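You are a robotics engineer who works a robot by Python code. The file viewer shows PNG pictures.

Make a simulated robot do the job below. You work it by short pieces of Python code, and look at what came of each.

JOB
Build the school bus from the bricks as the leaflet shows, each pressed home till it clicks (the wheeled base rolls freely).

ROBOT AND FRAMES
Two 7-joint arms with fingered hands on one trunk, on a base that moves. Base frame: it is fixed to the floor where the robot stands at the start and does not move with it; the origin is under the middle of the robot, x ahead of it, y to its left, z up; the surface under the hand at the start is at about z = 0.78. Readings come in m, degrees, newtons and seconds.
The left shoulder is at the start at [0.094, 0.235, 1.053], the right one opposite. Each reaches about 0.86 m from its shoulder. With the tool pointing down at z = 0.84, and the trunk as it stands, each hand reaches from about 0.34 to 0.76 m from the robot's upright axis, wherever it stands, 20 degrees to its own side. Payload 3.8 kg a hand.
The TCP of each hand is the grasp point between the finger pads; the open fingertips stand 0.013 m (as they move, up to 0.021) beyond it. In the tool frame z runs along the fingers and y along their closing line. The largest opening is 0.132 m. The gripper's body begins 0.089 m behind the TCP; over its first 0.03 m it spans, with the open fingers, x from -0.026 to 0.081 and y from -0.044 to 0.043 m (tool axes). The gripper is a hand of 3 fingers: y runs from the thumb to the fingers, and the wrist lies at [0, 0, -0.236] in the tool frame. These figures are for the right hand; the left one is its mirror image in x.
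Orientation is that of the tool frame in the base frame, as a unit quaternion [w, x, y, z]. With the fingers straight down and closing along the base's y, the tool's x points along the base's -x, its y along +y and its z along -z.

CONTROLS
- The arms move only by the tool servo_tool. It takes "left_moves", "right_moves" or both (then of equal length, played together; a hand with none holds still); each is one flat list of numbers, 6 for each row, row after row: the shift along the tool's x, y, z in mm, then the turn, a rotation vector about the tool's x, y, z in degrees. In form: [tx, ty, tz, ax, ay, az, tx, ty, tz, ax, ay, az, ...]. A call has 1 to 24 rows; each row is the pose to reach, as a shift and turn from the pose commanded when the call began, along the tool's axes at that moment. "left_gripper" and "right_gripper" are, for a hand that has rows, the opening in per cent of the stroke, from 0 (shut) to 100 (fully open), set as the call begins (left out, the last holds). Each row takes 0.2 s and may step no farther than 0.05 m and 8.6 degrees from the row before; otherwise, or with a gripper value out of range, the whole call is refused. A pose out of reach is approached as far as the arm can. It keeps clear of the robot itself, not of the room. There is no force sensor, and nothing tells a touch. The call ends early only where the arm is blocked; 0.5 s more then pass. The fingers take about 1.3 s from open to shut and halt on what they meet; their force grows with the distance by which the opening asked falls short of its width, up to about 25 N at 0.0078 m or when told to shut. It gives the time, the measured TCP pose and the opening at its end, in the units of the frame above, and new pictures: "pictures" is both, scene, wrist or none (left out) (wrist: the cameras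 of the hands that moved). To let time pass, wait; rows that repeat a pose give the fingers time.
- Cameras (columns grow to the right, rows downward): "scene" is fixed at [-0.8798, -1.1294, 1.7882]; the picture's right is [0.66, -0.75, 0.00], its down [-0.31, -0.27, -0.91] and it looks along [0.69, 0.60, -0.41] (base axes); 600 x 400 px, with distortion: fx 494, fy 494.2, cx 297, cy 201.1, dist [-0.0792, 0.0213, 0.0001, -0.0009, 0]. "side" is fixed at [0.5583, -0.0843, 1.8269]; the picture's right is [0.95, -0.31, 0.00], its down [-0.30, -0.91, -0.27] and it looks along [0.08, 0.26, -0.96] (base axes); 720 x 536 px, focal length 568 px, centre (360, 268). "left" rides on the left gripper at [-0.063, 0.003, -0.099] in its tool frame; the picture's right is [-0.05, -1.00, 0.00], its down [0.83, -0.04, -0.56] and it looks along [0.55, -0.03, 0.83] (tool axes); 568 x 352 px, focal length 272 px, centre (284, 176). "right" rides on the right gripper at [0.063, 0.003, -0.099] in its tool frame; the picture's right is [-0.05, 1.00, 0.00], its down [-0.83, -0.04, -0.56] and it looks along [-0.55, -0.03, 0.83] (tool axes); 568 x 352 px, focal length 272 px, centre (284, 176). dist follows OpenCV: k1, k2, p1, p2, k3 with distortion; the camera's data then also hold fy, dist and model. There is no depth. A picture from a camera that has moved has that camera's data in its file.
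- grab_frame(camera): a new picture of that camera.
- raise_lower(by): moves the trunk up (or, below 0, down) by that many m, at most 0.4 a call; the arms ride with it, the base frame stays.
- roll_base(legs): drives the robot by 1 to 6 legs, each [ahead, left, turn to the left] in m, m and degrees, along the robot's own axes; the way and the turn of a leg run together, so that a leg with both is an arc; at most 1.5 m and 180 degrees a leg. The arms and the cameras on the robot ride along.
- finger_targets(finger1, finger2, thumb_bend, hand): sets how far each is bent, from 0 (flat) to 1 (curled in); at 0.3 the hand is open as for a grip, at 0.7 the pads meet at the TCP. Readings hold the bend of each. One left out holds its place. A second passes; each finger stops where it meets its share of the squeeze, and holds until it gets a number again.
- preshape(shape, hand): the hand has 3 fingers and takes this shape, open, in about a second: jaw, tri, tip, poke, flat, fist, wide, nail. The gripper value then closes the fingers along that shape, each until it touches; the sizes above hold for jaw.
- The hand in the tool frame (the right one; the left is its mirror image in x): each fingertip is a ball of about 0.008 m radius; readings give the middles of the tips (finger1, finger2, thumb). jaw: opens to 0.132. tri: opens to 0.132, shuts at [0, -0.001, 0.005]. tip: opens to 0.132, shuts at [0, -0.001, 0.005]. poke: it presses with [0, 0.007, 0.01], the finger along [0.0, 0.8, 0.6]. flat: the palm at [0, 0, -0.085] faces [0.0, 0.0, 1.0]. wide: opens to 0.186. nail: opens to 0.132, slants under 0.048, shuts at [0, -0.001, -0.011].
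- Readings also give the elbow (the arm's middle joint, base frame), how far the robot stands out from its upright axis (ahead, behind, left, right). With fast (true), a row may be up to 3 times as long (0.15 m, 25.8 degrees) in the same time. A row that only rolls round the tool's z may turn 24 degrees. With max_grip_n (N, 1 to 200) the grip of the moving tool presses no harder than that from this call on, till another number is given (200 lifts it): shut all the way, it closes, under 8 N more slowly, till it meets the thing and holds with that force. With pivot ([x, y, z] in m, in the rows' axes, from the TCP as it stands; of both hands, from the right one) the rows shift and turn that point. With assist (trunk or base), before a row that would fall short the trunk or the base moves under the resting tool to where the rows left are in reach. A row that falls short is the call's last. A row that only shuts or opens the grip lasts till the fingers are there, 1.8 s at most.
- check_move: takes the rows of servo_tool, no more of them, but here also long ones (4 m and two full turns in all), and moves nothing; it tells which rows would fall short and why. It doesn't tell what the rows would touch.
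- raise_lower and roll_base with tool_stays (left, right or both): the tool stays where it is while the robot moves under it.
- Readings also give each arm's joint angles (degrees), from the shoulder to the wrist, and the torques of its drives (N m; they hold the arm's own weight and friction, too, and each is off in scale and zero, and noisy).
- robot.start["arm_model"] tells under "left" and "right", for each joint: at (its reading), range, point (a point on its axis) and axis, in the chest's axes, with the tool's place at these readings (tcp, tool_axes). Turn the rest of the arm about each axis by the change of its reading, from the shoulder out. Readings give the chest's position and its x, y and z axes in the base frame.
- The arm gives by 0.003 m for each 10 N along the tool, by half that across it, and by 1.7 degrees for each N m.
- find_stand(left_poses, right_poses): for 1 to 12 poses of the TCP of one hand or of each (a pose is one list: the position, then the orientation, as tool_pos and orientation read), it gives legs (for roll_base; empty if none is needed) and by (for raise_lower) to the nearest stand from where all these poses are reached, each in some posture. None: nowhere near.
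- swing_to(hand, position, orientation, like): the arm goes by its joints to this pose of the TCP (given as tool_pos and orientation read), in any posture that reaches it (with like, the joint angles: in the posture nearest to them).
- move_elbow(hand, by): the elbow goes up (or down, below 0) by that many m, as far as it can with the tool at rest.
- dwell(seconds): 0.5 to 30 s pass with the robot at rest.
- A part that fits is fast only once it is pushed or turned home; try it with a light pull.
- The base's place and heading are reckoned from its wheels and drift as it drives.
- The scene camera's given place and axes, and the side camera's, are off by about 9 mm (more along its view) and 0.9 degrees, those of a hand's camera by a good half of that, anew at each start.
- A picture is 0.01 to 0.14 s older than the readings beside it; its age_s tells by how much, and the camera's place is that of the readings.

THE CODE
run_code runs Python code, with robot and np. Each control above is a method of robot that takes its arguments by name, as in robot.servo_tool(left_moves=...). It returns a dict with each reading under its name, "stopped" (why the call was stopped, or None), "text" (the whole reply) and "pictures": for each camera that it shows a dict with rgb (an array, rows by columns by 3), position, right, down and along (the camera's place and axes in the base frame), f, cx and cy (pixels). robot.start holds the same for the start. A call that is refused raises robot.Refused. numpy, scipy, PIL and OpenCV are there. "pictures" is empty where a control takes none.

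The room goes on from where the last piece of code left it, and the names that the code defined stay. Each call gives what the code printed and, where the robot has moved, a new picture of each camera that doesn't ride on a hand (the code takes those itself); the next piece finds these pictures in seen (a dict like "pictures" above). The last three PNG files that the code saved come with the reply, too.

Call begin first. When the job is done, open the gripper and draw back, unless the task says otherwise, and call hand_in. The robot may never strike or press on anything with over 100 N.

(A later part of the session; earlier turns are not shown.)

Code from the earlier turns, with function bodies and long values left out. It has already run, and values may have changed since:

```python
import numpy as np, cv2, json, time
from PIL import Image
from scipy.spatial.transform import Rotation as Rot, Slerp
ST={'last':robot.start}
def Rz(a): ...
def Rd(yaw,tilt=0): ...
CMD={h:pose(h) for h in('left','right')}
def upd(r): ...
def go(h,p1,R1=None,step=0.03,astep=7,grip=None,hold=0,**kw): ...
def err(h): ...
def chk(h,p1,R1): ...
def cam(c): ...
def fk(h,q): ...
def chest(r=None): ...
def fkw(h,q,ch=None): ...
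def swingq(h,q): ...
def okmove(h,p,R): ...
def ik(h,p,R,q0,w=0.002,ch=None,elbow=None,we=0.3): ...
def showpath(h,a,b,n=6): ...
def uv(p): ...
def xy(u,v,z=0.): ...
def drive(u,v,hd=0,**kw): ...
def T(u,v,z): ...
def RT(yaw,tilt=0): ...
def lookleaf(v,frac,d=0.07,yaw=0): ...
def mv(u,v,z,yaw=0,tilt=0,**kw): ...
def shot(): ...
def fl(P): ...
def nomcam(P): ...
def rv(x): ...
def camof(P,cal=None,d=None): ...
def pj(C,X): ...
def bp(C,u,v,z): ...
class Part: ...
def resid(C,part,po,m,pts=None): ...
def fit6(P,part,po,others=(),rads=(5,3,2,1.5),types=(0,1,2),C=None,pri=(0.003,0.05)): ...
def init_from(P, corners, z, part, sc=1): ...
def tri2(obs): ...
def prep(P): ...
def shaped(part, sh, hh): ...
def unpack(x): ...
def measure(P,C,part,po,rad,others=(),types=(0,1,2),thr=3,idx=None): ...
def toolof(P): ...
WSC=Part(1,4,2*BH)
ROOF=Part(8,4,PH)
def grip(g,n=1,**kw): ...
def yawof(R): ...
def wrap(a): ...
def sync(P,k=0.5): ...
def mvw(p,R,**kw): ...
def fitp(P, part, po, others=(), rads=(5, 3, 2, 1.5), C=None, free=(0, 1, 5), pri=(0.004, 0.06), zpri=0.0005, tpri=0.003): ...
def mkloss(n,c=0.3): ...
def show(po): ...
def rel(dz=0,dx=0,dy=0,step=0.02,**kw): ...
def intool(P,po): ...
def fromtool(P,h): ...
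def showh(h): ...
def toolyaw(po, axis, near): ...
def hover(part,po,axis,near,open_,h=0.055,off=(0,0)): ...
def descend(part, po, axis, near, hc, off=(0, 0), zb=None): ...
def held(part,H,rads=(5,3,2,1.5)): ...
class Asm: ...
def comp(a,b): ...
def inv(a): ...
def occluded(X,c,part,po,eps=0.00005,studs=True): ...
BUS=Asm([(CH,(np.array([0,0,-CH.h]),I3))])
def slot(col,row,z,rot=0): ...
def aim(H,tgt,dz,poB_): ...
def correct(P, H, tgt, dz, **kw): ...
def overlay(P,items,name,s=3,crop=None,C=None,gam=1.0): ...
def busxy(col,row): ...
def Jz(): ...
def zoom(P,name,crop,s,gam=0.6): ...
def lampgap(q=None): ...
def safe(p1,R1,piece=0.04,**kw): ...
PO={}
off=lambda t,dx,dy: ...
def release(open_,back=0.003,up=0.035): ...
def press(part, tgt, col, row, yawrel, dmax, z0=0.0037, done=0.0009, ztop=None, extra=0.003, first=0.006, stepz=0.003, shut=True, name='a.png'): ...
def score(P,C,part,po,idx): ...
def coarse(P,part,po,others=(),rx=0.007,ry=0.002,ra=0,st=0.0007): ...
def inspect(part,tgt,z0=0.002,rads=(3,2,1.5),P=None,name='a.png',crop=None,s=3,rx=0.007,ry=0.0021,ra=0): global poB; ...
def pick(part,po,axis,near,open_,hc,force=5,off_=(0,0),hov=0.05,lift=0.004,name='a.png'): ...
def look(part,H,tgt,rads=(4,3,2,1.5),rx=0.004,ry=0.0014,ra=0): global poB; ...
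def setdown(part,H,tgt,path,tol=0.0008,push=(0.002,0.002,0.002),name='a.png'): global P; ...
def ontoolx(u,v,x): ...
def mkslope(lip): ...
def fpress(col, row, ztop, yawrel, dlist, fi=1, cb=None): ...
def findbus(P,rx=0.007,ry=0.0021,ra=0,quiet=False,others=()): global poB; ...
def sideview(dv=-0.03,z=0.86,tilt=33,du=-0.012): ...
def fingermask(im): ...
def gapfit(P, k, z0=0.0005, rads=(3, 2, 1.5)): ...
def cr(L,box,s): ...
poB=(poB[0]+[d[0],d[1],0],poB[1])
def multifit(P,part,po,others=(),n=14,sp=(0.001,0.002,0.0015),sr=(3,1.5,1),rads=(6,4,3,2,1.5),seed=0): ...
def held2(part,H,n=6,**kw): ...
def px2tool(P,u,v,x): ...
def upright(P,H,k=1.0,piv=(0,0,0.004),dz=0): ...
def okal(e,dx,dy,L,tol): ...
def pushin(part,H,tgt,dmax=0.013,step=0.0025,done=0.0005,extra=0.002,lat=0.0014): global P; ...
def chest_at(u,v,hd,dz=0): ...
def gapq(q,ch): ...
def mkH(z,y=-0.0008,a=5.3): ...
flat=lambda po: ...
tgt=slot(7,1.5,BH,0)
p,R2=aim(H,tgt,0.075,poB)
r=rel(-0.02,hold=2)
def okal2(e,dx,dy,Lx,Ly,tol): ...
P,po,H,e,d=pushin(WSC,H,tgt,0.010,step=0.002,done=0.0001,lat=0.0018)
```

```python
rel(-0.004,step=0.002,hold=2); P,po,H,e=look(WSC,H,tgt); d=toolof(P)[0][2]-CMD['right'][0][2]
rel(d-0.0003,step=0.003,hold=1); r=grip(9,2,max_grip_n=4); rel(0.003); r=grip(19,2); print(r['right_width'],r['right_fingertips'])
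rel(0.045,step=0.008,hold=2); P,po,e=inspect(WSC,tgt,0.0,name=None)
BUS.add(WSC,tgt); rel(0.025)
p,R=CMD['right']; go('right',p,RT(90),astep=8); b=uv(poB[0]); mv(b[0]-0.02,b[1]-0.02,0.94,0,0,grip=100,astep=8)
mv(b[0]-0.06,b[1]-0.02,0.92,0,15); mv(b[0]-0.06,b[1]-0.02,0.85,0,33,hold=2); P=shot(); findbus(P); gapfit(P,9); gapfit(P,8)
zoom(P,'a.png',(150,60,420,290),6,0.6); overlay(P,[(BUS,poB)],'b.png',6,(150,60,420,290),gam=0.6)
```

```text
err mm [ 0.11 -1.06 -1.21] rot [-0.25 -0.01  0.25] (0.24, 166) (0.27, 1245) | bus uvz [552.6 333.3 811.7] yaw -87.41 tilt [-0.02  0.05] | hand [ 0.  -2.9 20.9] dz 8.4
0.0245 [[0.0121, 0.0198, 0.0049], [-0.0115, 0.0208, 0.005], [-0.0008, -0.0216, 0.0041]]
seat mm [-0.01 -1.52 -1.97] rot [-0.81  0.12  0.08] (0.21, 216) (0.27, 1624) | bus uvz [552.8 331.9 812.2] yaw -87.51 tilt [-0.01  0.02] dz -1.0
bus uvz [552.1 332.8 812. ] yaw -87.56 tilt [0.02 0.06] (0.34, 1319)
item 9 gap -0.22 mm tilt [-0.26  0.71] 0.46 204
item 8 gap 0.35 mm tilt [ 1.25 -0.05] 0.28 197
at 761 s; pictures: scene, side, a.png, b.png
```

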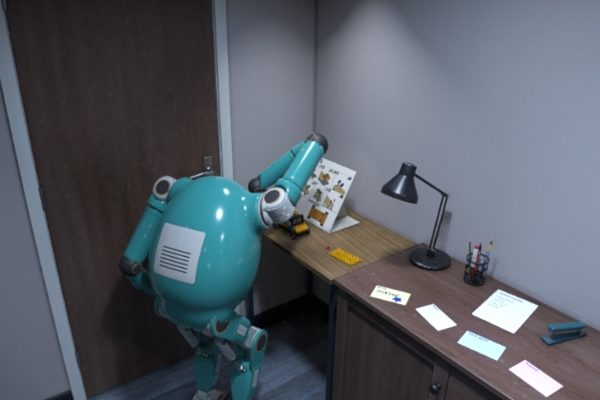

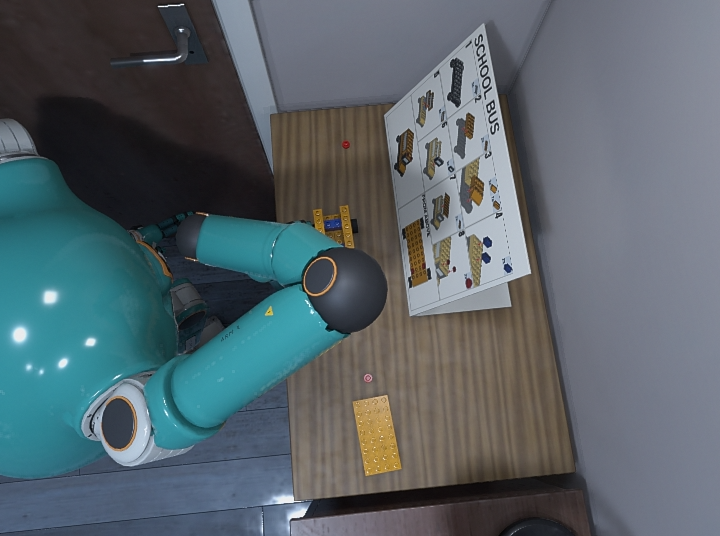

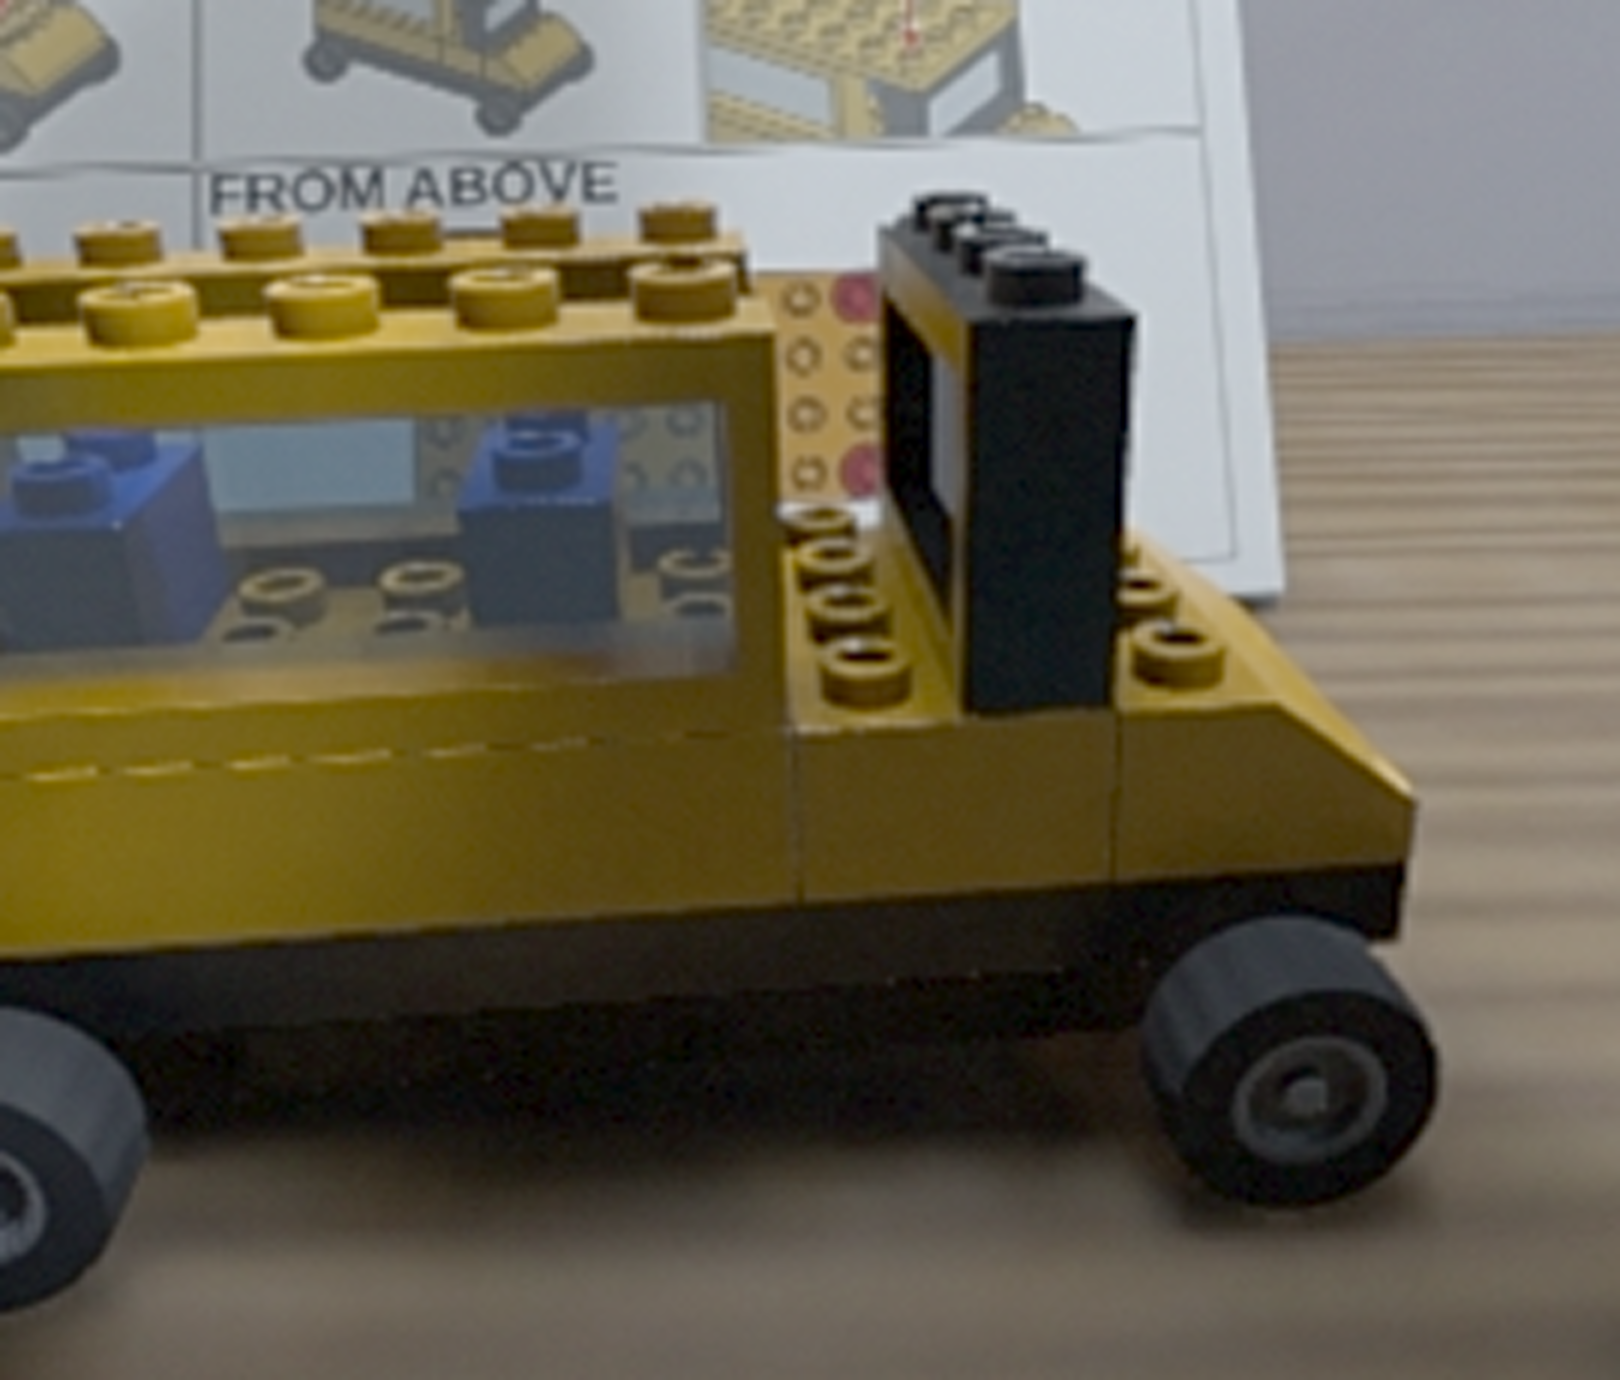

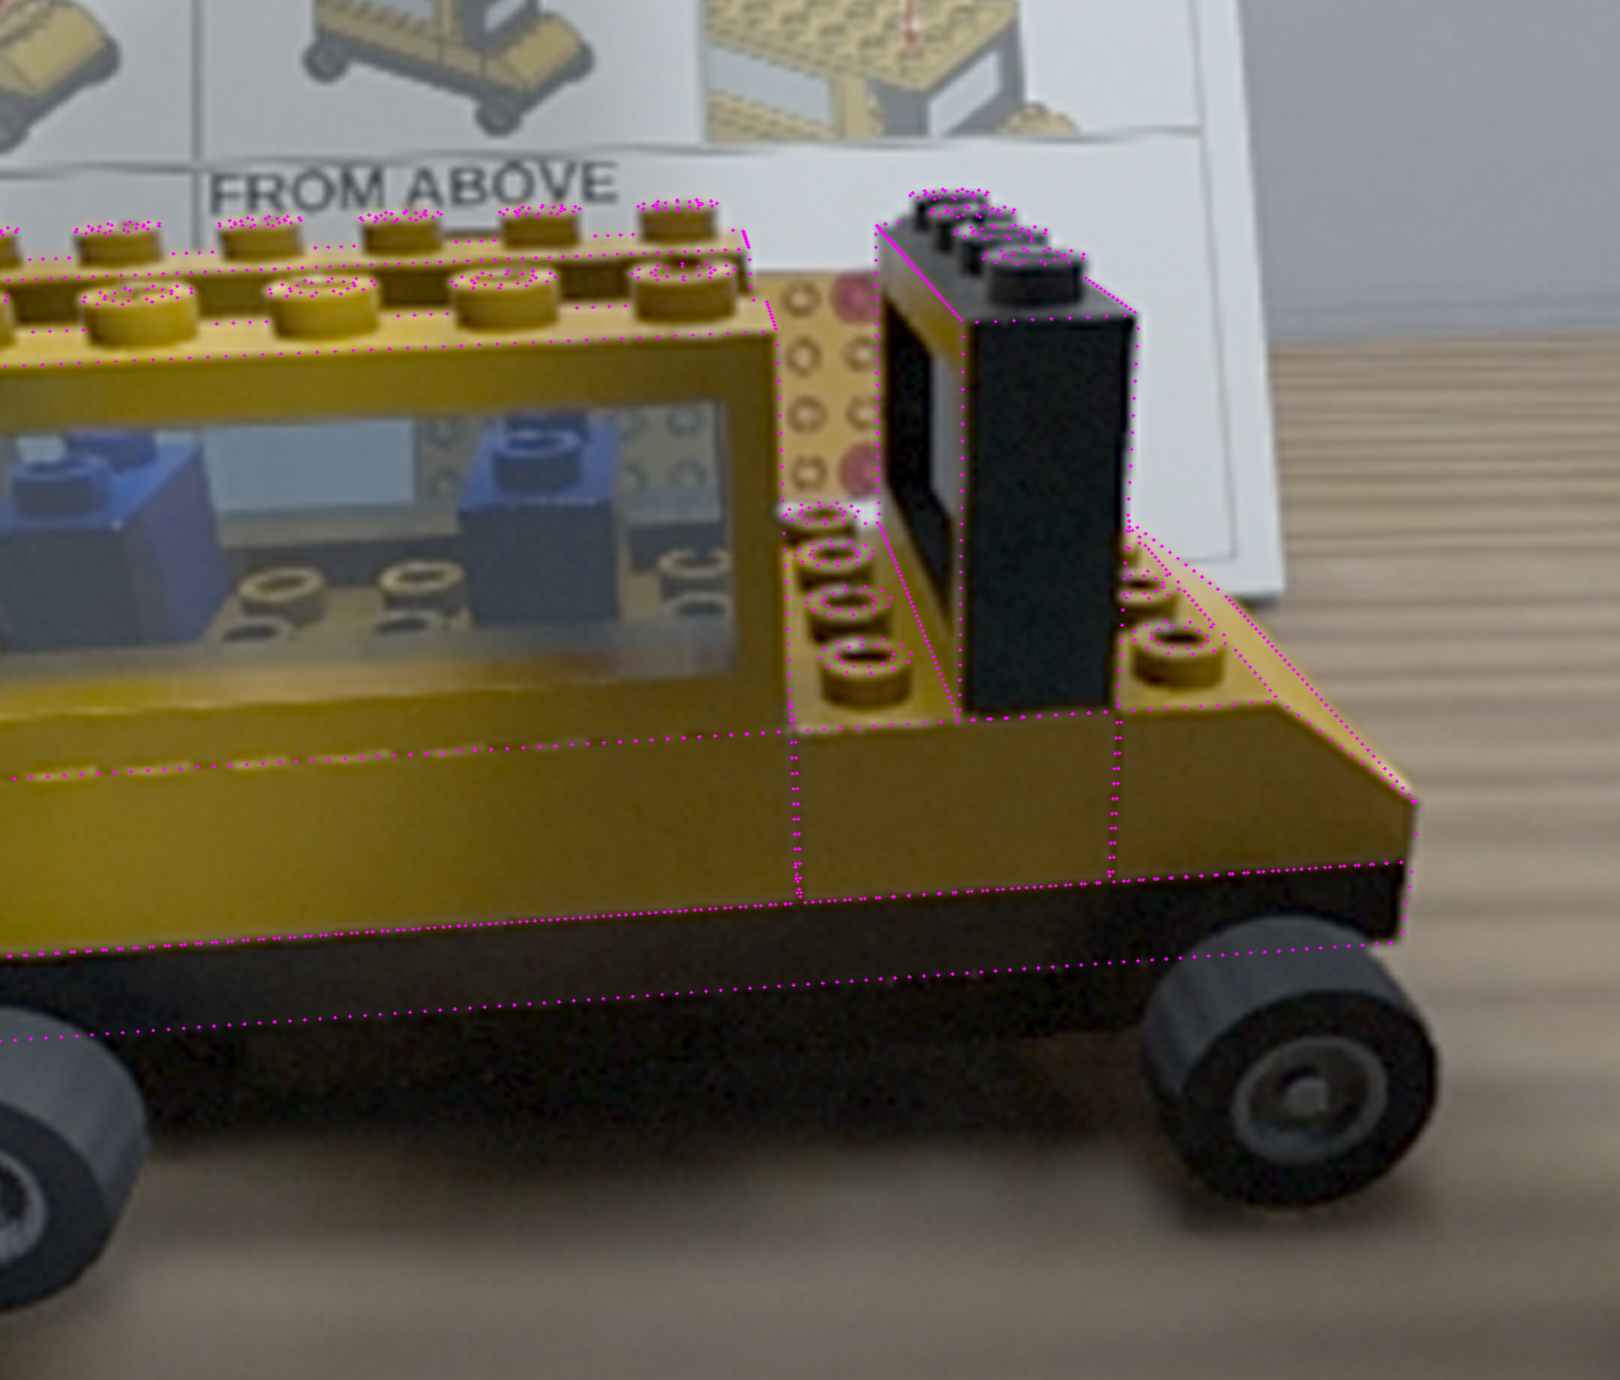

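```python
b=uv(poB[0]); mv(b[0]-0.06,b[1]-0.02,0.93,0,15); mv(0.54,0.42,0.945,0,0,grip=62)
r=drive(0.1135,0.236,1); print(uv(r['right_tool_pos']),uv(r['right_elbow']),lampgap())
r=upd(robot.move_elbow(hand='right',by=0.05))
safe(T(0.58,0.14,0.93),RT(-55)); po=PO['roof']; print(show(po))
c=po[0]+po[1]@[-0.03,0,0]; safe([c[0],c[1],0.86],Rd(yawof(po[1])),hold=1)
P=shot(); po=coarse(P,ROOF,po,(),0.007,0.007,3); po,q=fitp(P,ROOF,po); print(show(po),q); overlay(P,[(ROOF,po)],'a.png',3,gam=0.7); print(ST['last']['right_width'],ST['last']['right_fingertips'])
```

```text
base [0.1613, 0.2106, -11.8] [0.1111 0.2409 0.    ] [0.522, 0.28, 0.37, 0.375]
[0.5824 0.216  0.9444] [ 0.4884 -0.0674  1.2092] 0.087
at [0.5795 0.1386 0.9287] elbow [ 0.4492 -0.12    1.2411] gap 0.093 [152.5, 61.4, -110.7, 109.4, 120.0, -72.5, 33.4]
uvz [594.5  15.2 779.9] yaw -84.59 tilt [-0.13  0.02]
at [0.5901 0.0437 0.8606] elbow [ 0.4289 -0.182   1.2061] gap 0.048 [146.3, 73.1, -118.5, 114.3, 110.2, -66.7, 55.0]
uvz [594.6  15.8 779.9] yaw -84.70 tilt [-0.07  0.  ] (0.19, 1023)
0.0814 [[0.0118, 0.0489, 0.0059], [-0.0115, 0.0494, 0.0046], [0.0002, -0.0502, 0.0032]]
at 772 s; pictures: scene, side, a.png
```

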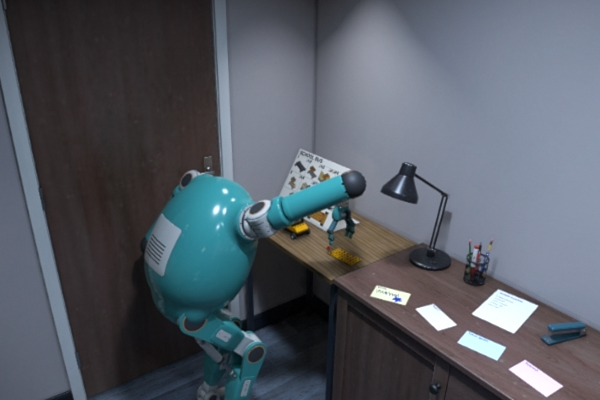

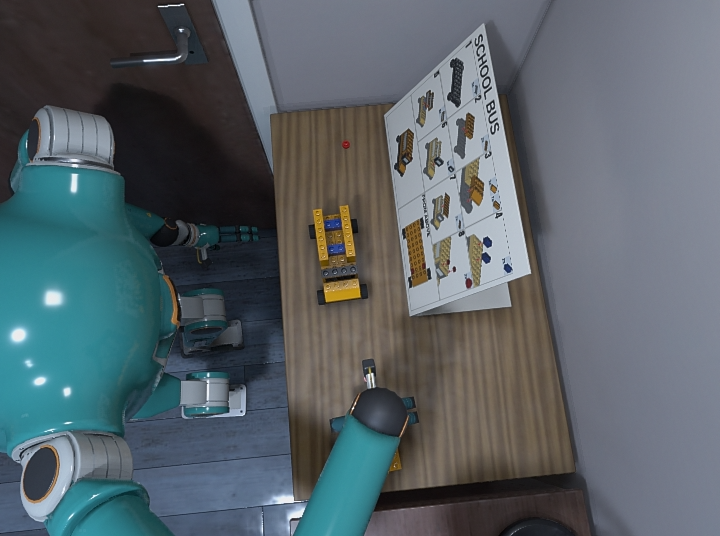

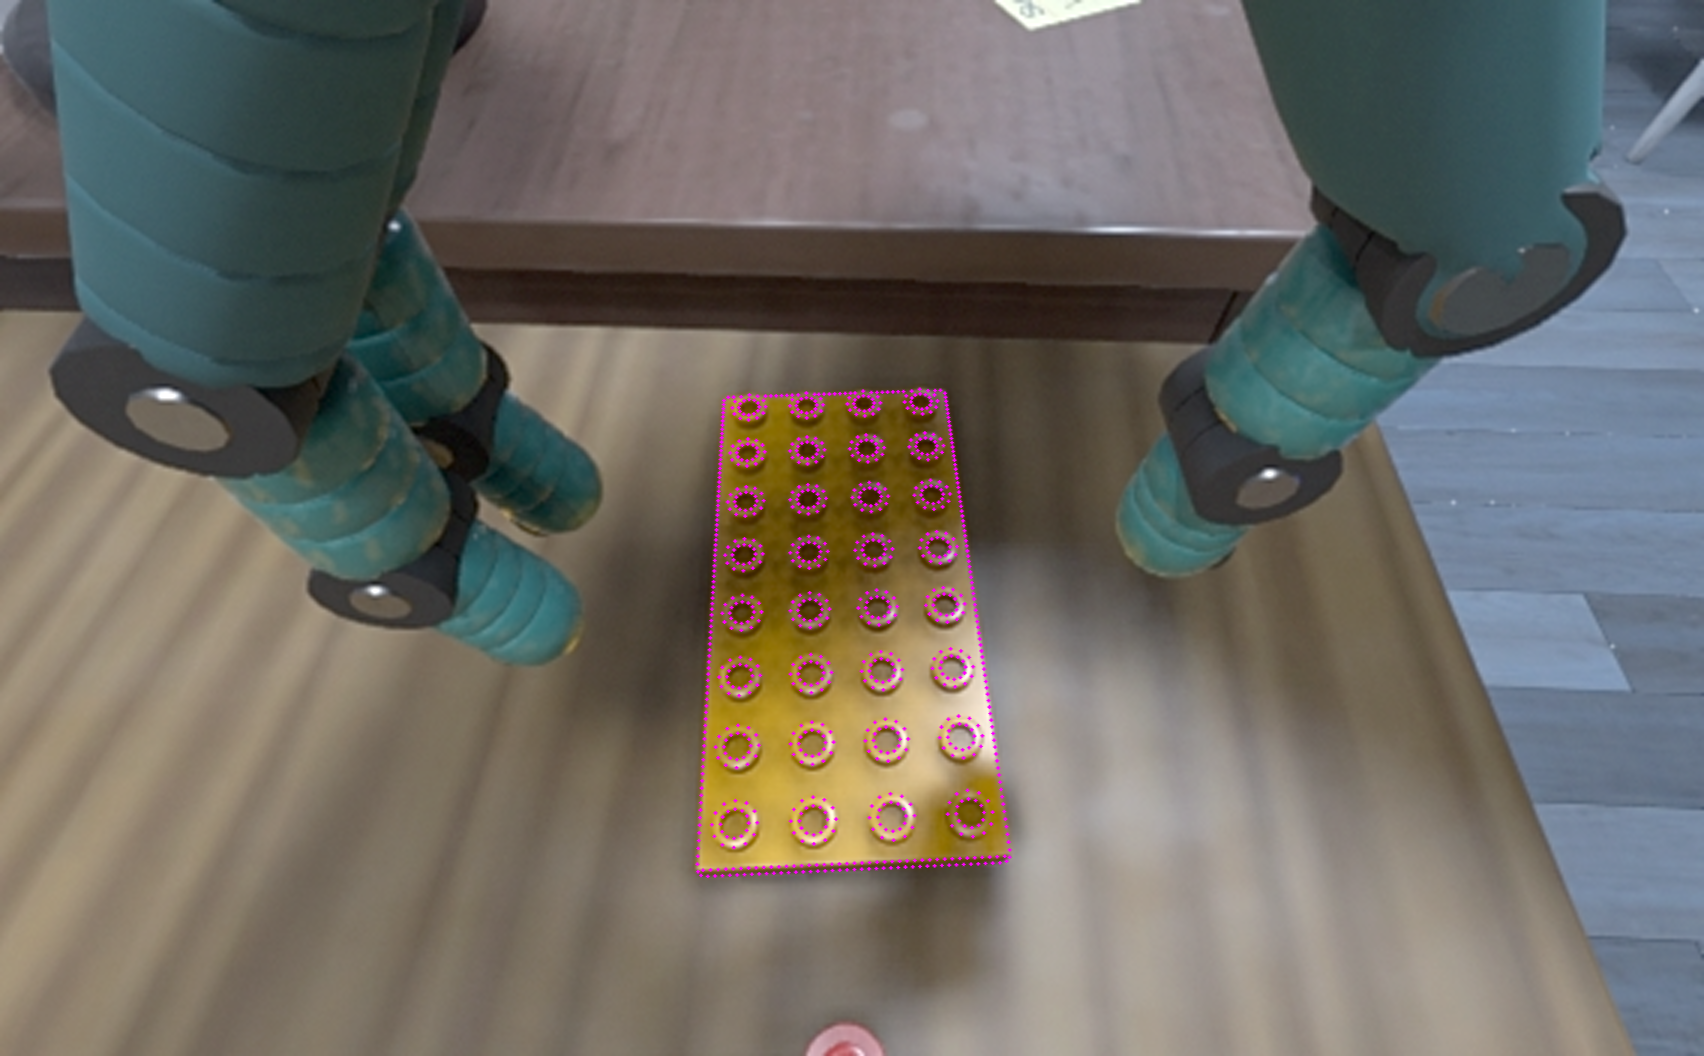

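```python
PO['roof']=po; h=mkH(0.0124,0.0,1.1); HR=(h[0]+[-0.027,0,0],h[1])
p,R=comp(flat(po),inv(HR)); safe(p+[0,0,0.035],R); grip(56,1); safe(p+[0,0,0.012],R,hold=2); P=shot(); sync(P,0.7); po,q=fitp(P,ROOF,po,zpri=0.002); print(show(po),q,showh(intool(P,po)))
p,R=comp((po[0],Rz(yawof(po[1]))),inv(HR)); r=go('right',p+[0,0,0.002],R,step=0.005,hold=2); P=shot(); po,q=fitp(P,ROOF,po,zpri=0.002); H=intool(P,po); print(showh(H),q,lampgap())
d=H[0]-HR[0]; p,R=CMD['right']; go('right',p+R@(d*[0.5,0.8,1]),R,hold=2); P=shot(); po,q=fitp(P,ROOF,po,zpri=0.002); H=intool(P,po); print(showh(H),q,lampgap(),ST['last']['right_fingertips'])
overlay(P,[(ROOF,po)],'a.png',3,gam=0.7)
```

```text
elbow up [ 0.4213 -0.152   1.247 ] 0.071
at [0.5909 0.0414 0.8283] elbow [ 0.436  -0.1647  1.2169] gap 0.053 [150.6, 69.4, -130.3, 115.5, 109.6, -56.3, 55.0]
elbow up [ 0.4304 -0.1279  1.2571] 0.079
at [0.591  0.0422 0.8052] elbow [ 0.4453 -0.1275  1.2429] gap 0.07 [155.0, 61.4, -142.8, 114.9, 114.5, -44.5, 52.5]
uvz [594.9  15.2 779.9] yaw -84.57 tilt [-0.04 -0.09] (0.19, 1016) in tool [-27.05   0.79  24.77] up [-0.05  1.15] xaxis [-1.      0.0008  0.0008]
in tool [-26.33  -0.27  14.78] up [-0.11  1.03] xaxis [-1.      0.0005  0.002 ] (0.18, 1011) 0.058
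in tool [-26.62  -0.52  14.01] up [-0.1   0.78] xaxis [-1.     -0.0008  0.0018] (0.19, 1010) 0.054 [[0.0112, 0.0444, 0.0046], [-0.0118, 0.0446, 0.0046], [-0.0004, -0.0458, 0.0042]]
at 779 s; pictures: scene, side, a.png
```

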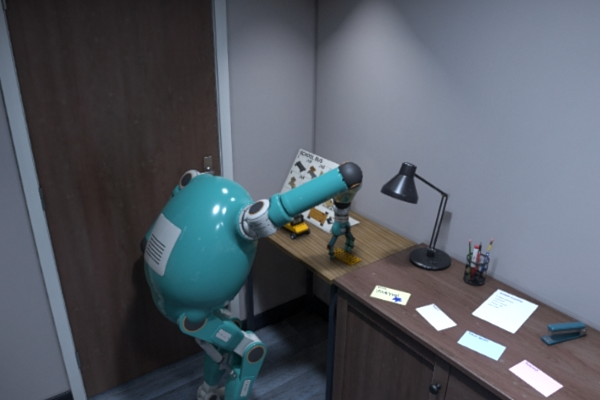

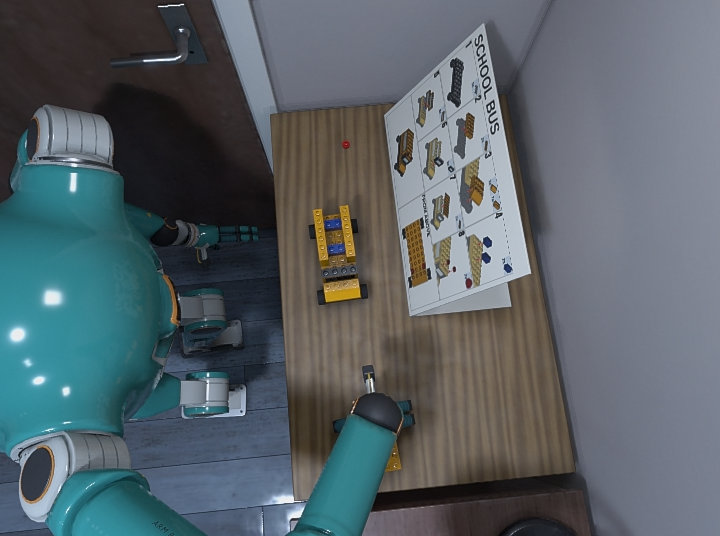

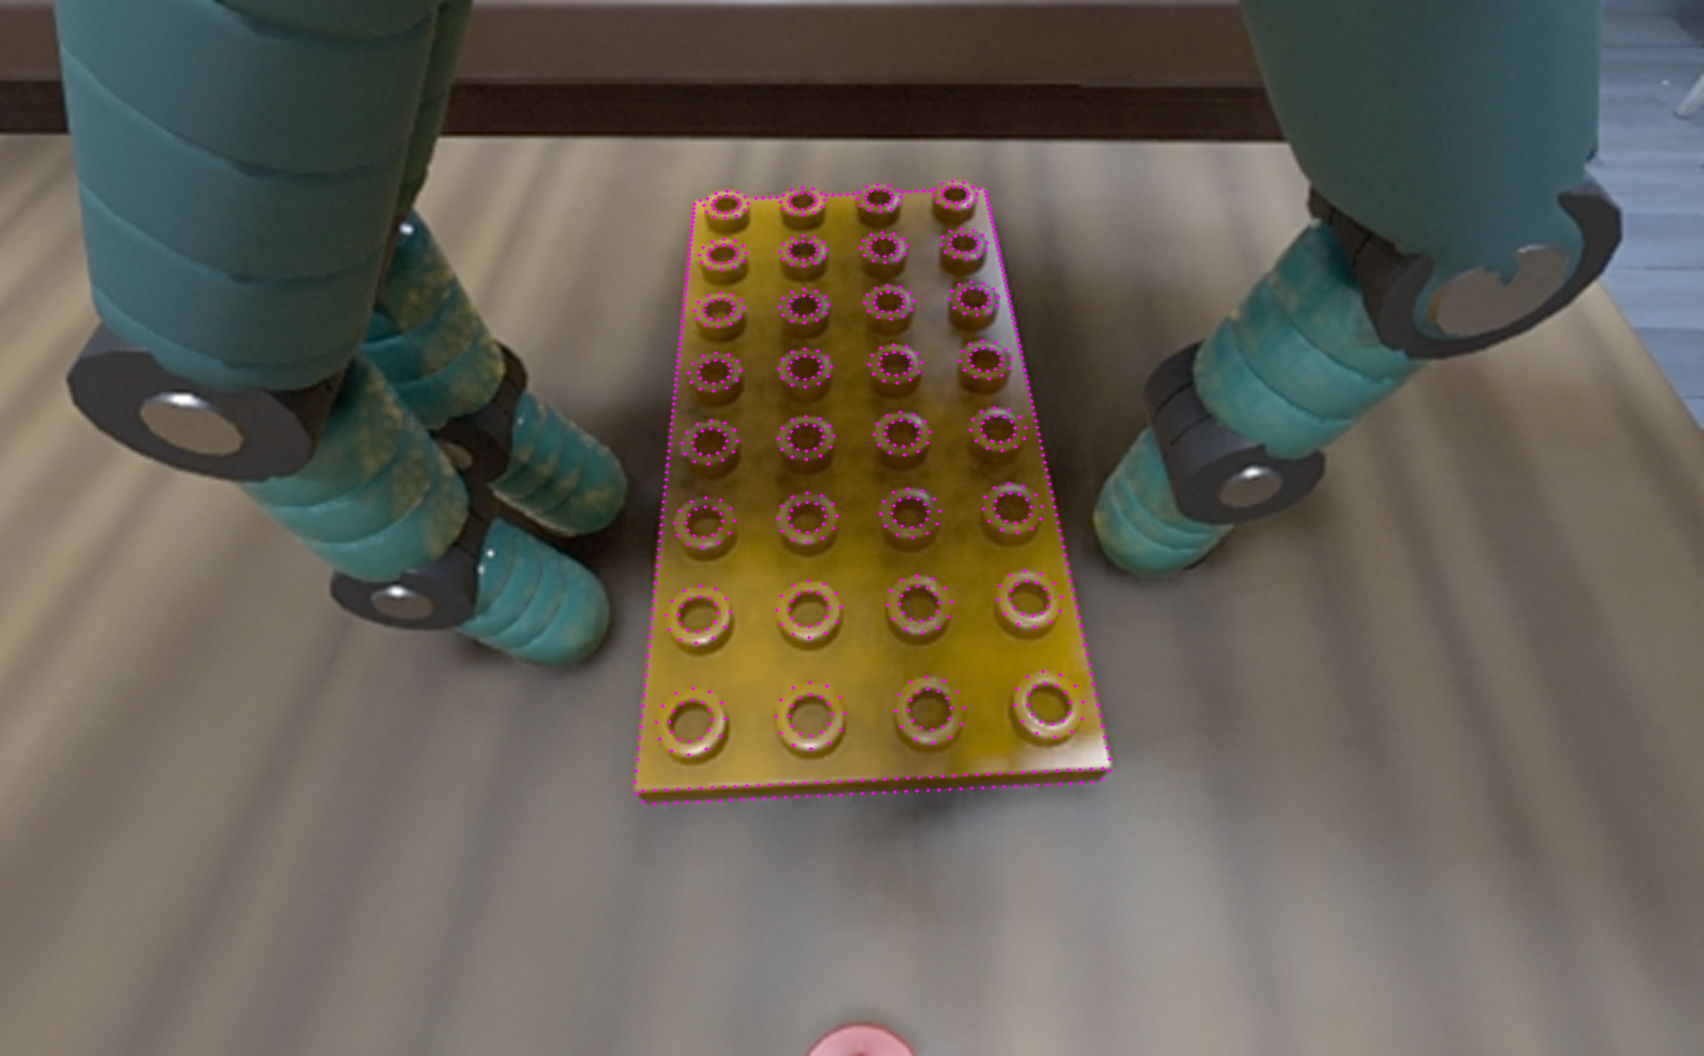

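```python
for d in (-0.0015,-0.0015,0.003,0.0015):
    rel(d,hold=2); P=shot(); po,q=fitp(P,ROOF,po,zpri=0.002); H=intool(P,po); print(d,showh(H),q,'give %.1f'%((toolof(P)[0][2]-CMD['right'][0][2])*1000),'tcp',toolof(P)[0][2],np.array(ST['last']['right_fingertips'])[:,1:].ravel()*1000,lampgap())
zoom(P,'a.png',(120,130,230,240),10,0.6); zoom(P,'b.png',(340,110,450,220),10,0.6)
```

```text
-0.0015 in tool [-26.6   -0.47  13.97] up [-0.15  0.6 ] xaxis [-1.     -0.0015  0.0026] (0.19, 1006) give 3.7 tcp 0.7941241125591513 [ 44.4   4.6  44.6   4.6 -45.8   4.2] 0.051
-0.0015 in tool [-26.72   0.08  13.91] up [-0.17  0.62] xaxis [-1.     -0.003   0.0029] (0.19, 1010) give 4.5 tcp 0.7933836863910986 [ 44.4   4.6  44.6   4.6 -45.8   4.2] 0.048
0.003 in tool [-27.25   0.56  14.13] up [-0.15  0.65] xaxis [-1.     -0.0023  0.0026] (0.18, 1018) give 2.5 tcp 0.7944223162370323 [ 44.4   4.6  44.6   4.6 -44.8   3.6] 0.046
0.0015 in tool [-27.4    0.21  14.2 ] up [-0.14  0.76] xaxis [-1.     -0.0019  0.0024] (0.19, 1011) give 1.1 tcp 0.7944883984495468 [ 44.4   4.6  44.6   4.6 -46.3   4. ] 0.043
at 782 s; pictures: scene, side, a.png, b.png
```

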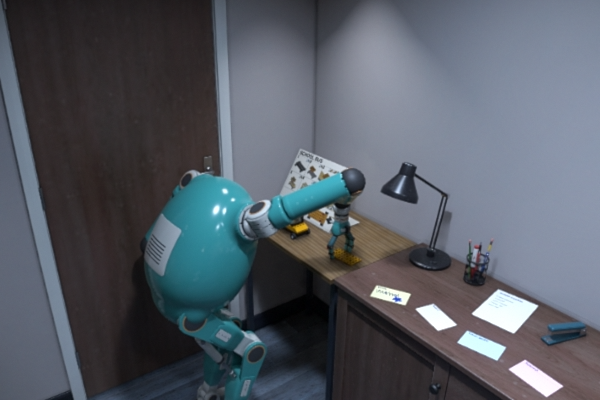

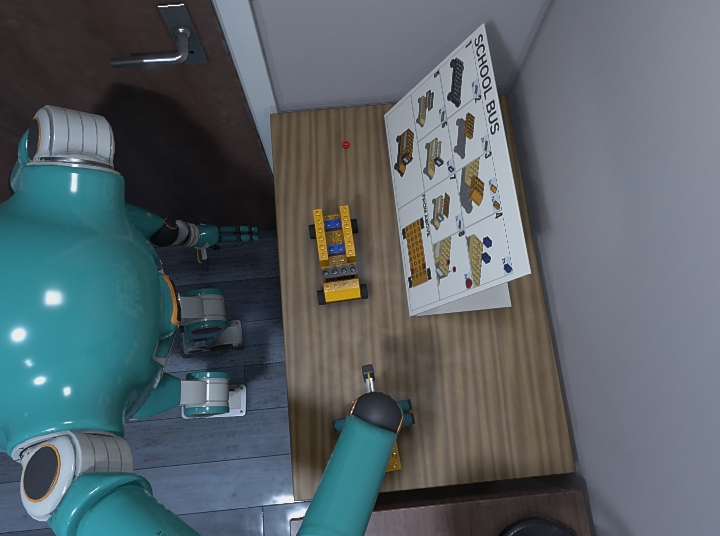

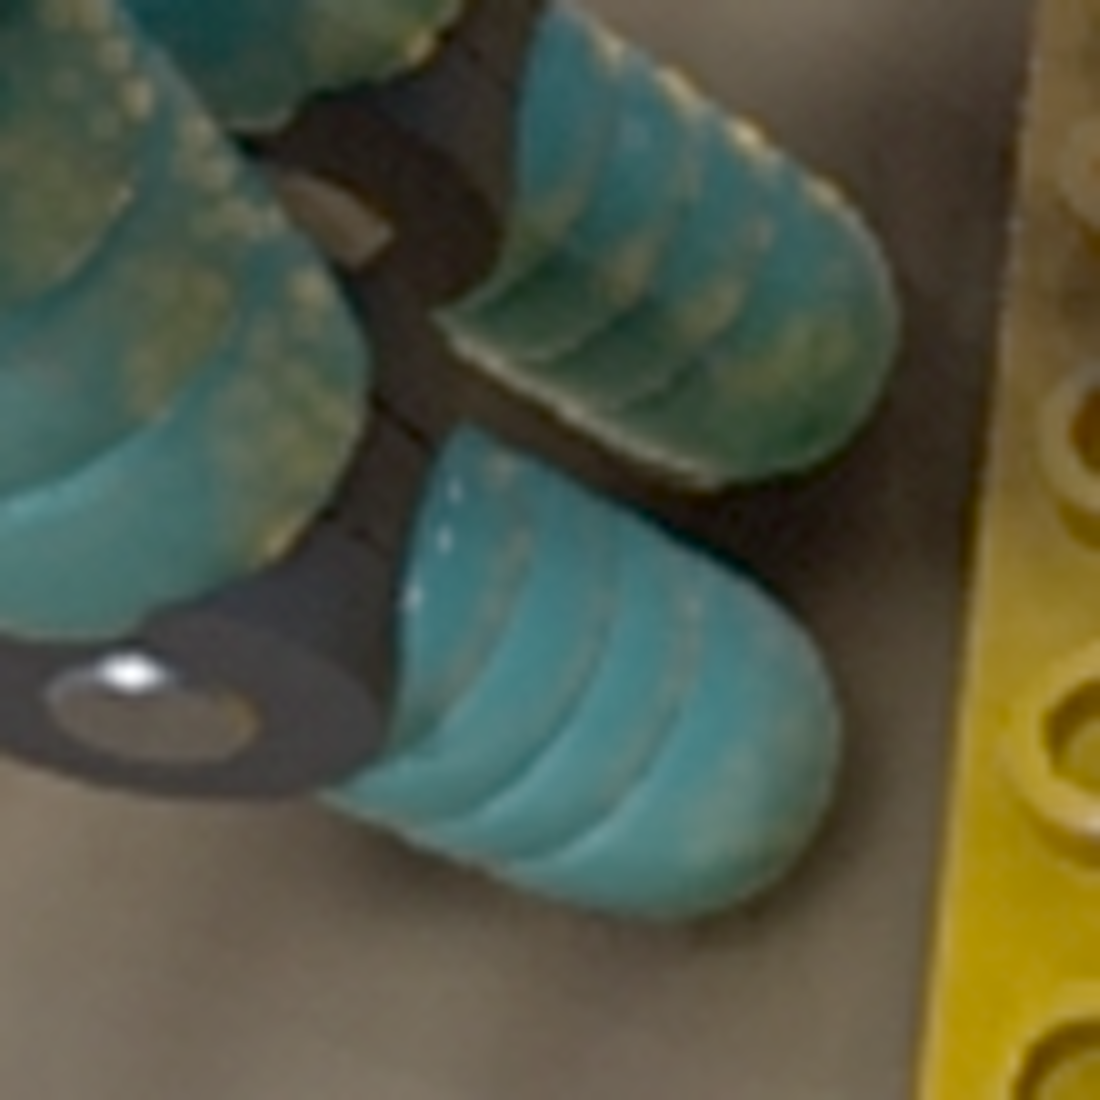

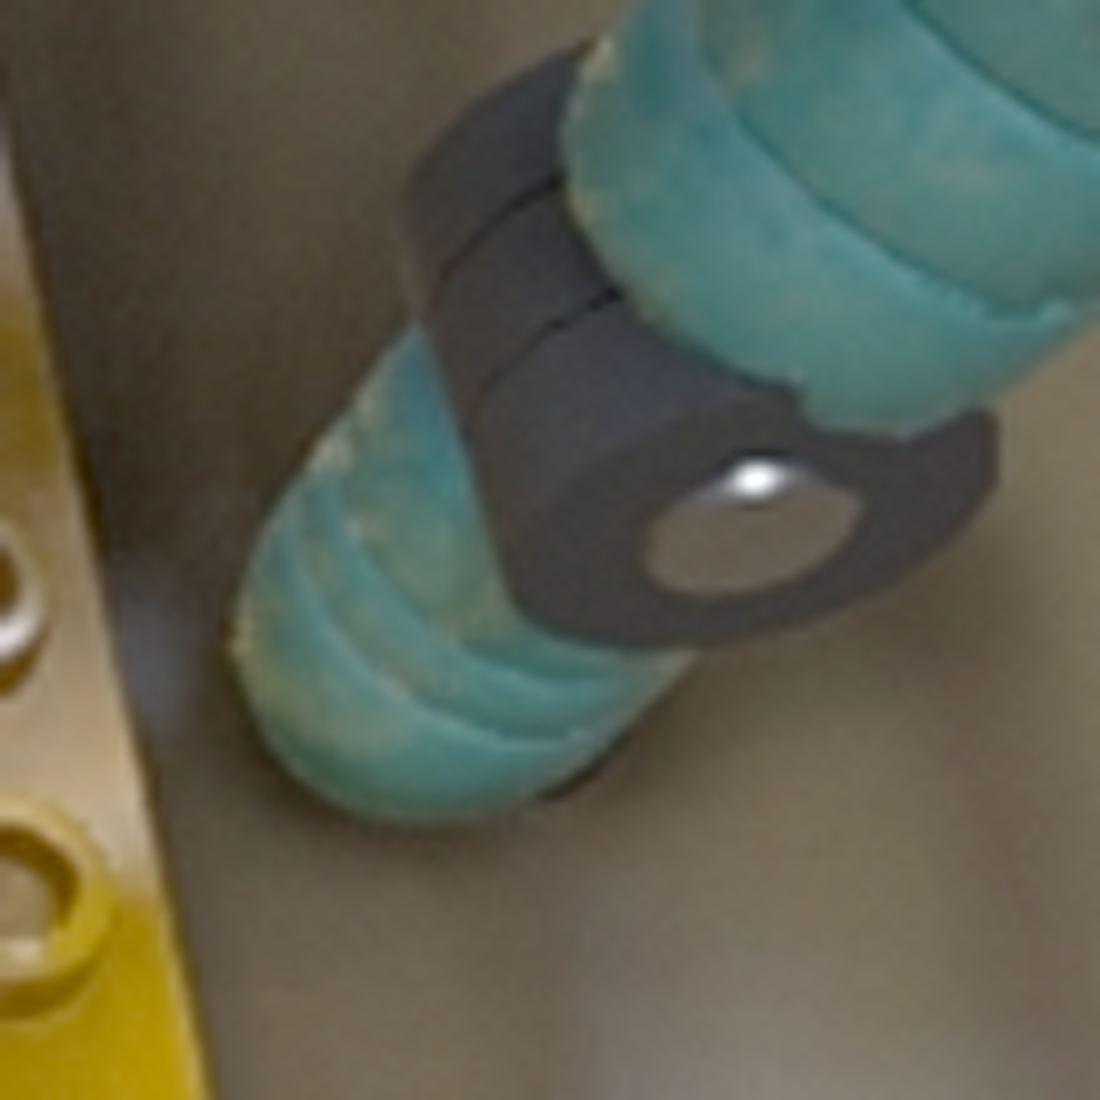

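```python
rel(0.005,hold=1); r=upd(robot.move_elbow(hand='right',by=0.04)); print(lampgap())
rel(0,hold=2); P=shot(); po,q=fitp(P,ROOF,po,zpri=0.002); H=intool(P,po); print(showh(H)); HR=(np.array([-0.027,0,0.0139]),HR[1])
d=H[0]-HR[0]; p,R=CMD['right']; go('right',p+R@(d*[0.3,0.8,1]),R,hold=2,step=0.003); P=shot(); po,q=fitp(P,ROOF,po,zpri=0.002); H=intool(P,po); print(showh(H),'give %.1f'%((toolof(P)[0][2]-CMD['right'][0][2])*1000))
r=grip(0,2,max_grip_n=6); P,po,H=held(ROOF,H); print(r['right_fingertips'])
rel(0.003,step=0.0015,hold=1); P,po,H=held(ROOF,H)
rel(0.004,step=0.002,hold=3); P,po,H=held(ROOF,H); print(show(po),lampgap())
overlay(P,[(ROOF,po)],'a.png',3,gam=0.7)
```

```text
0.066
in tool [-26.94   0.92  18.58] up [-0.11  0.97] xaxis [-1.      0.0001  0.002 ]
in tool [-27.13  -0.43  14.38] up [-0.11  0.88] xaxis [-1.      0.0008  0.0019] give 1.1
t 786.4 w 0.0572 in tool [-27.43  -1.37  15.  ] up [-0.05  0.95] xaxis [-1.      0.0072  0.001 ] (0.2, 991)
[[0.012, 0.0349, 0.0042], [-0.0118, 0.035, 0.0049], [0.0001, -0.039, 0.004]]
t 787.7 w 0.052 in tool [-27.22  -1.15  17.59] up [-0.12  0.98] xaxis [-1.      0.0081  0.0022] (0.18, 966)
t 789.0 w 0.0424 in tool [-28.48  -0.08  21.7 ] up [0.   1.16] xaxis [-0.9984  0.056   0.0011] (0.18, 907)
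uvz [596.8  14.7 779.7] yaw -81.29 tilt [-0.01 -0.12] 0.044
at 789 s; pictures: scene, side, a.png
```

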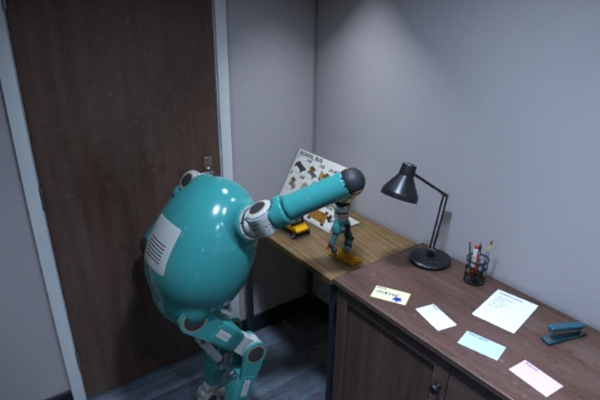

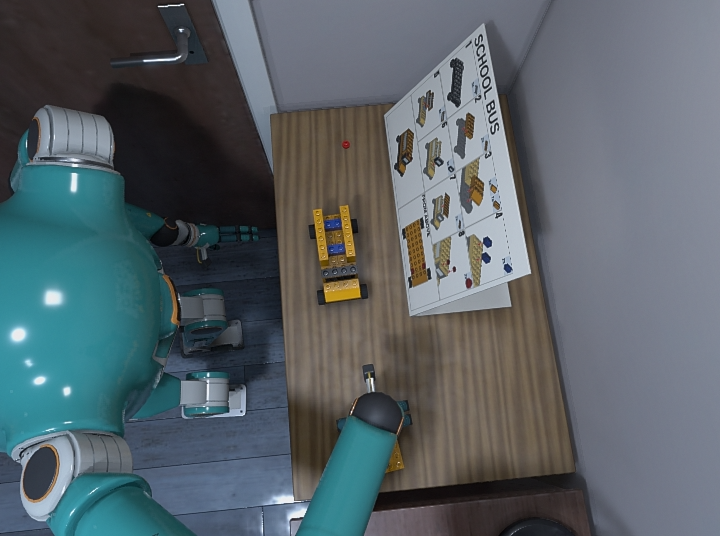

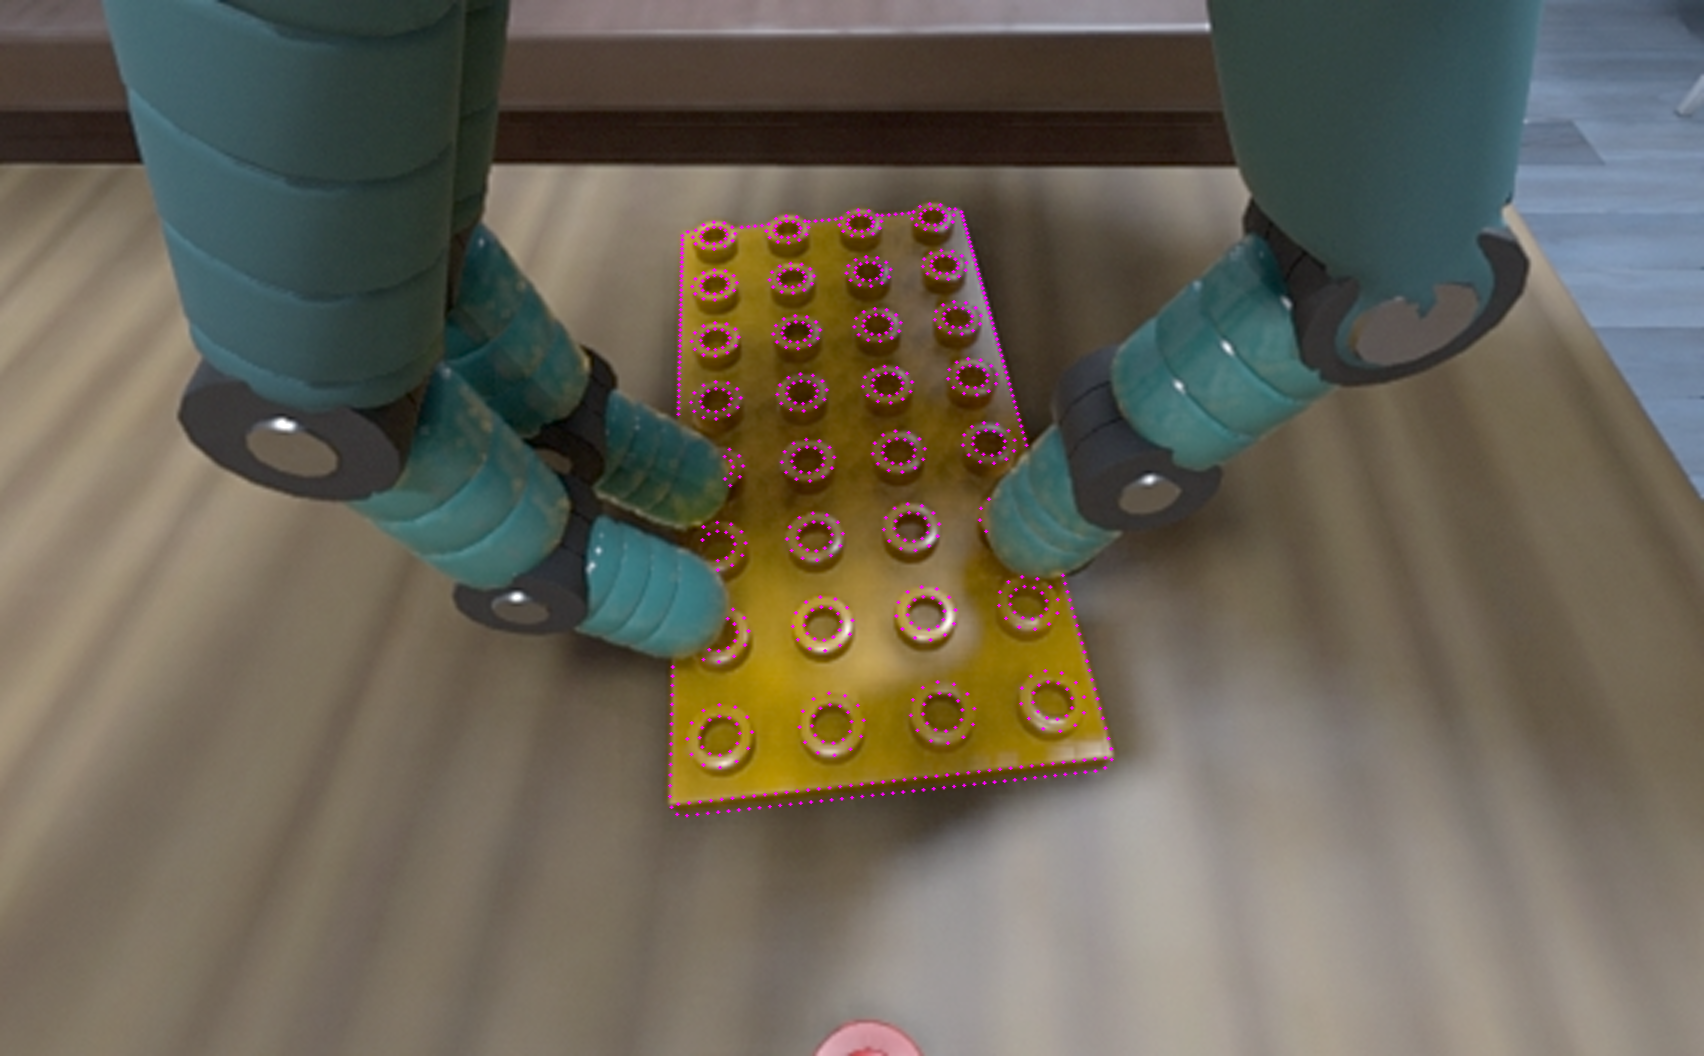

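```python
grip(56,1); p,R=CMD['right']; safe(p+[0,0,0.035],R)
r=upd(robot.preshape(shape='nail',hand='right')); print(r['right_width'],r['right_fingertips'])
ims=[]
for g in (60,54,48,42,36,20,12,0):
    r=grip(g,3,max_grip_n=5); P=shot(); print(g,r['right_width'],(np.array(r['right_fingertips'])*1000).round(1).tolist()); prep(P)
    ims.append((255*(P['im'][90:250,84:484]/255.)**0.6).astype(np.uint8))
im=np.vstack([np.hstack(ims[i:i+2]) for i in range(0,8,2)]); Image.fromarray(im).resize((1760,1408),Image.BICUBIC).save('a.png'); print(lampgap())
```

```text
elbow up [ 0.4447 -0.1254  1.2411] 0.07
at [0.591  0.0427 0.8378] elbow [ 0.4332 -0.1504  1.2391] gap 0.066 [155.8, 66.4, -136.6, 114.9, 114.5, -53.0, 52.2]
0.1316 [[0.0116, 0.0731, 0.0057], [-0.0117, 0.0729, 0.0061], [-0.0002, -0.0736, 0.0053]]
60 0.0785 [[12.5, 46.1, 5.0], [-12.0, 47.8, 4.7], [-1.0, -47.7, 5.2]]
54 0.0713 [[11.7, 43.7, 5.2], [-11.8, 44.5, 5.0], [-0.4, -43.7, 3.5]]
48 0.0657 [[12.2, 37.0, 0.5], [-12.2, 36.1, 1.0], [-0.2, -36.5, -1.5]]
42 0.0554 [[11.9, 35.5, -5.6], [-12.2, 34.5, -6.1], [0.4, -37.4, -6.7]]
36 0.0488 [[11.7, 31.8, -11.3], [-12.6, 32.2, -10.0], [0.0, -32.9, -11.3]]
20 0.0266 [[12.3, 21.1, -9.3], [-11.6, 20.6, -11.7], [0.1, -22.1, -11.7]]
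12 0.0155 [[11.8, 14.6, -11.2], [-12.5, 16.1, -11.2], [-0.4, -16.5, -11.3]]
0 0.0 [[11.9, 2.5, -11.7], [-11.8, 2.5, -10.7], [-0.2, -6.4, -13.2]]
0.066
at 806 s; pictures: scene, side, a.png
```

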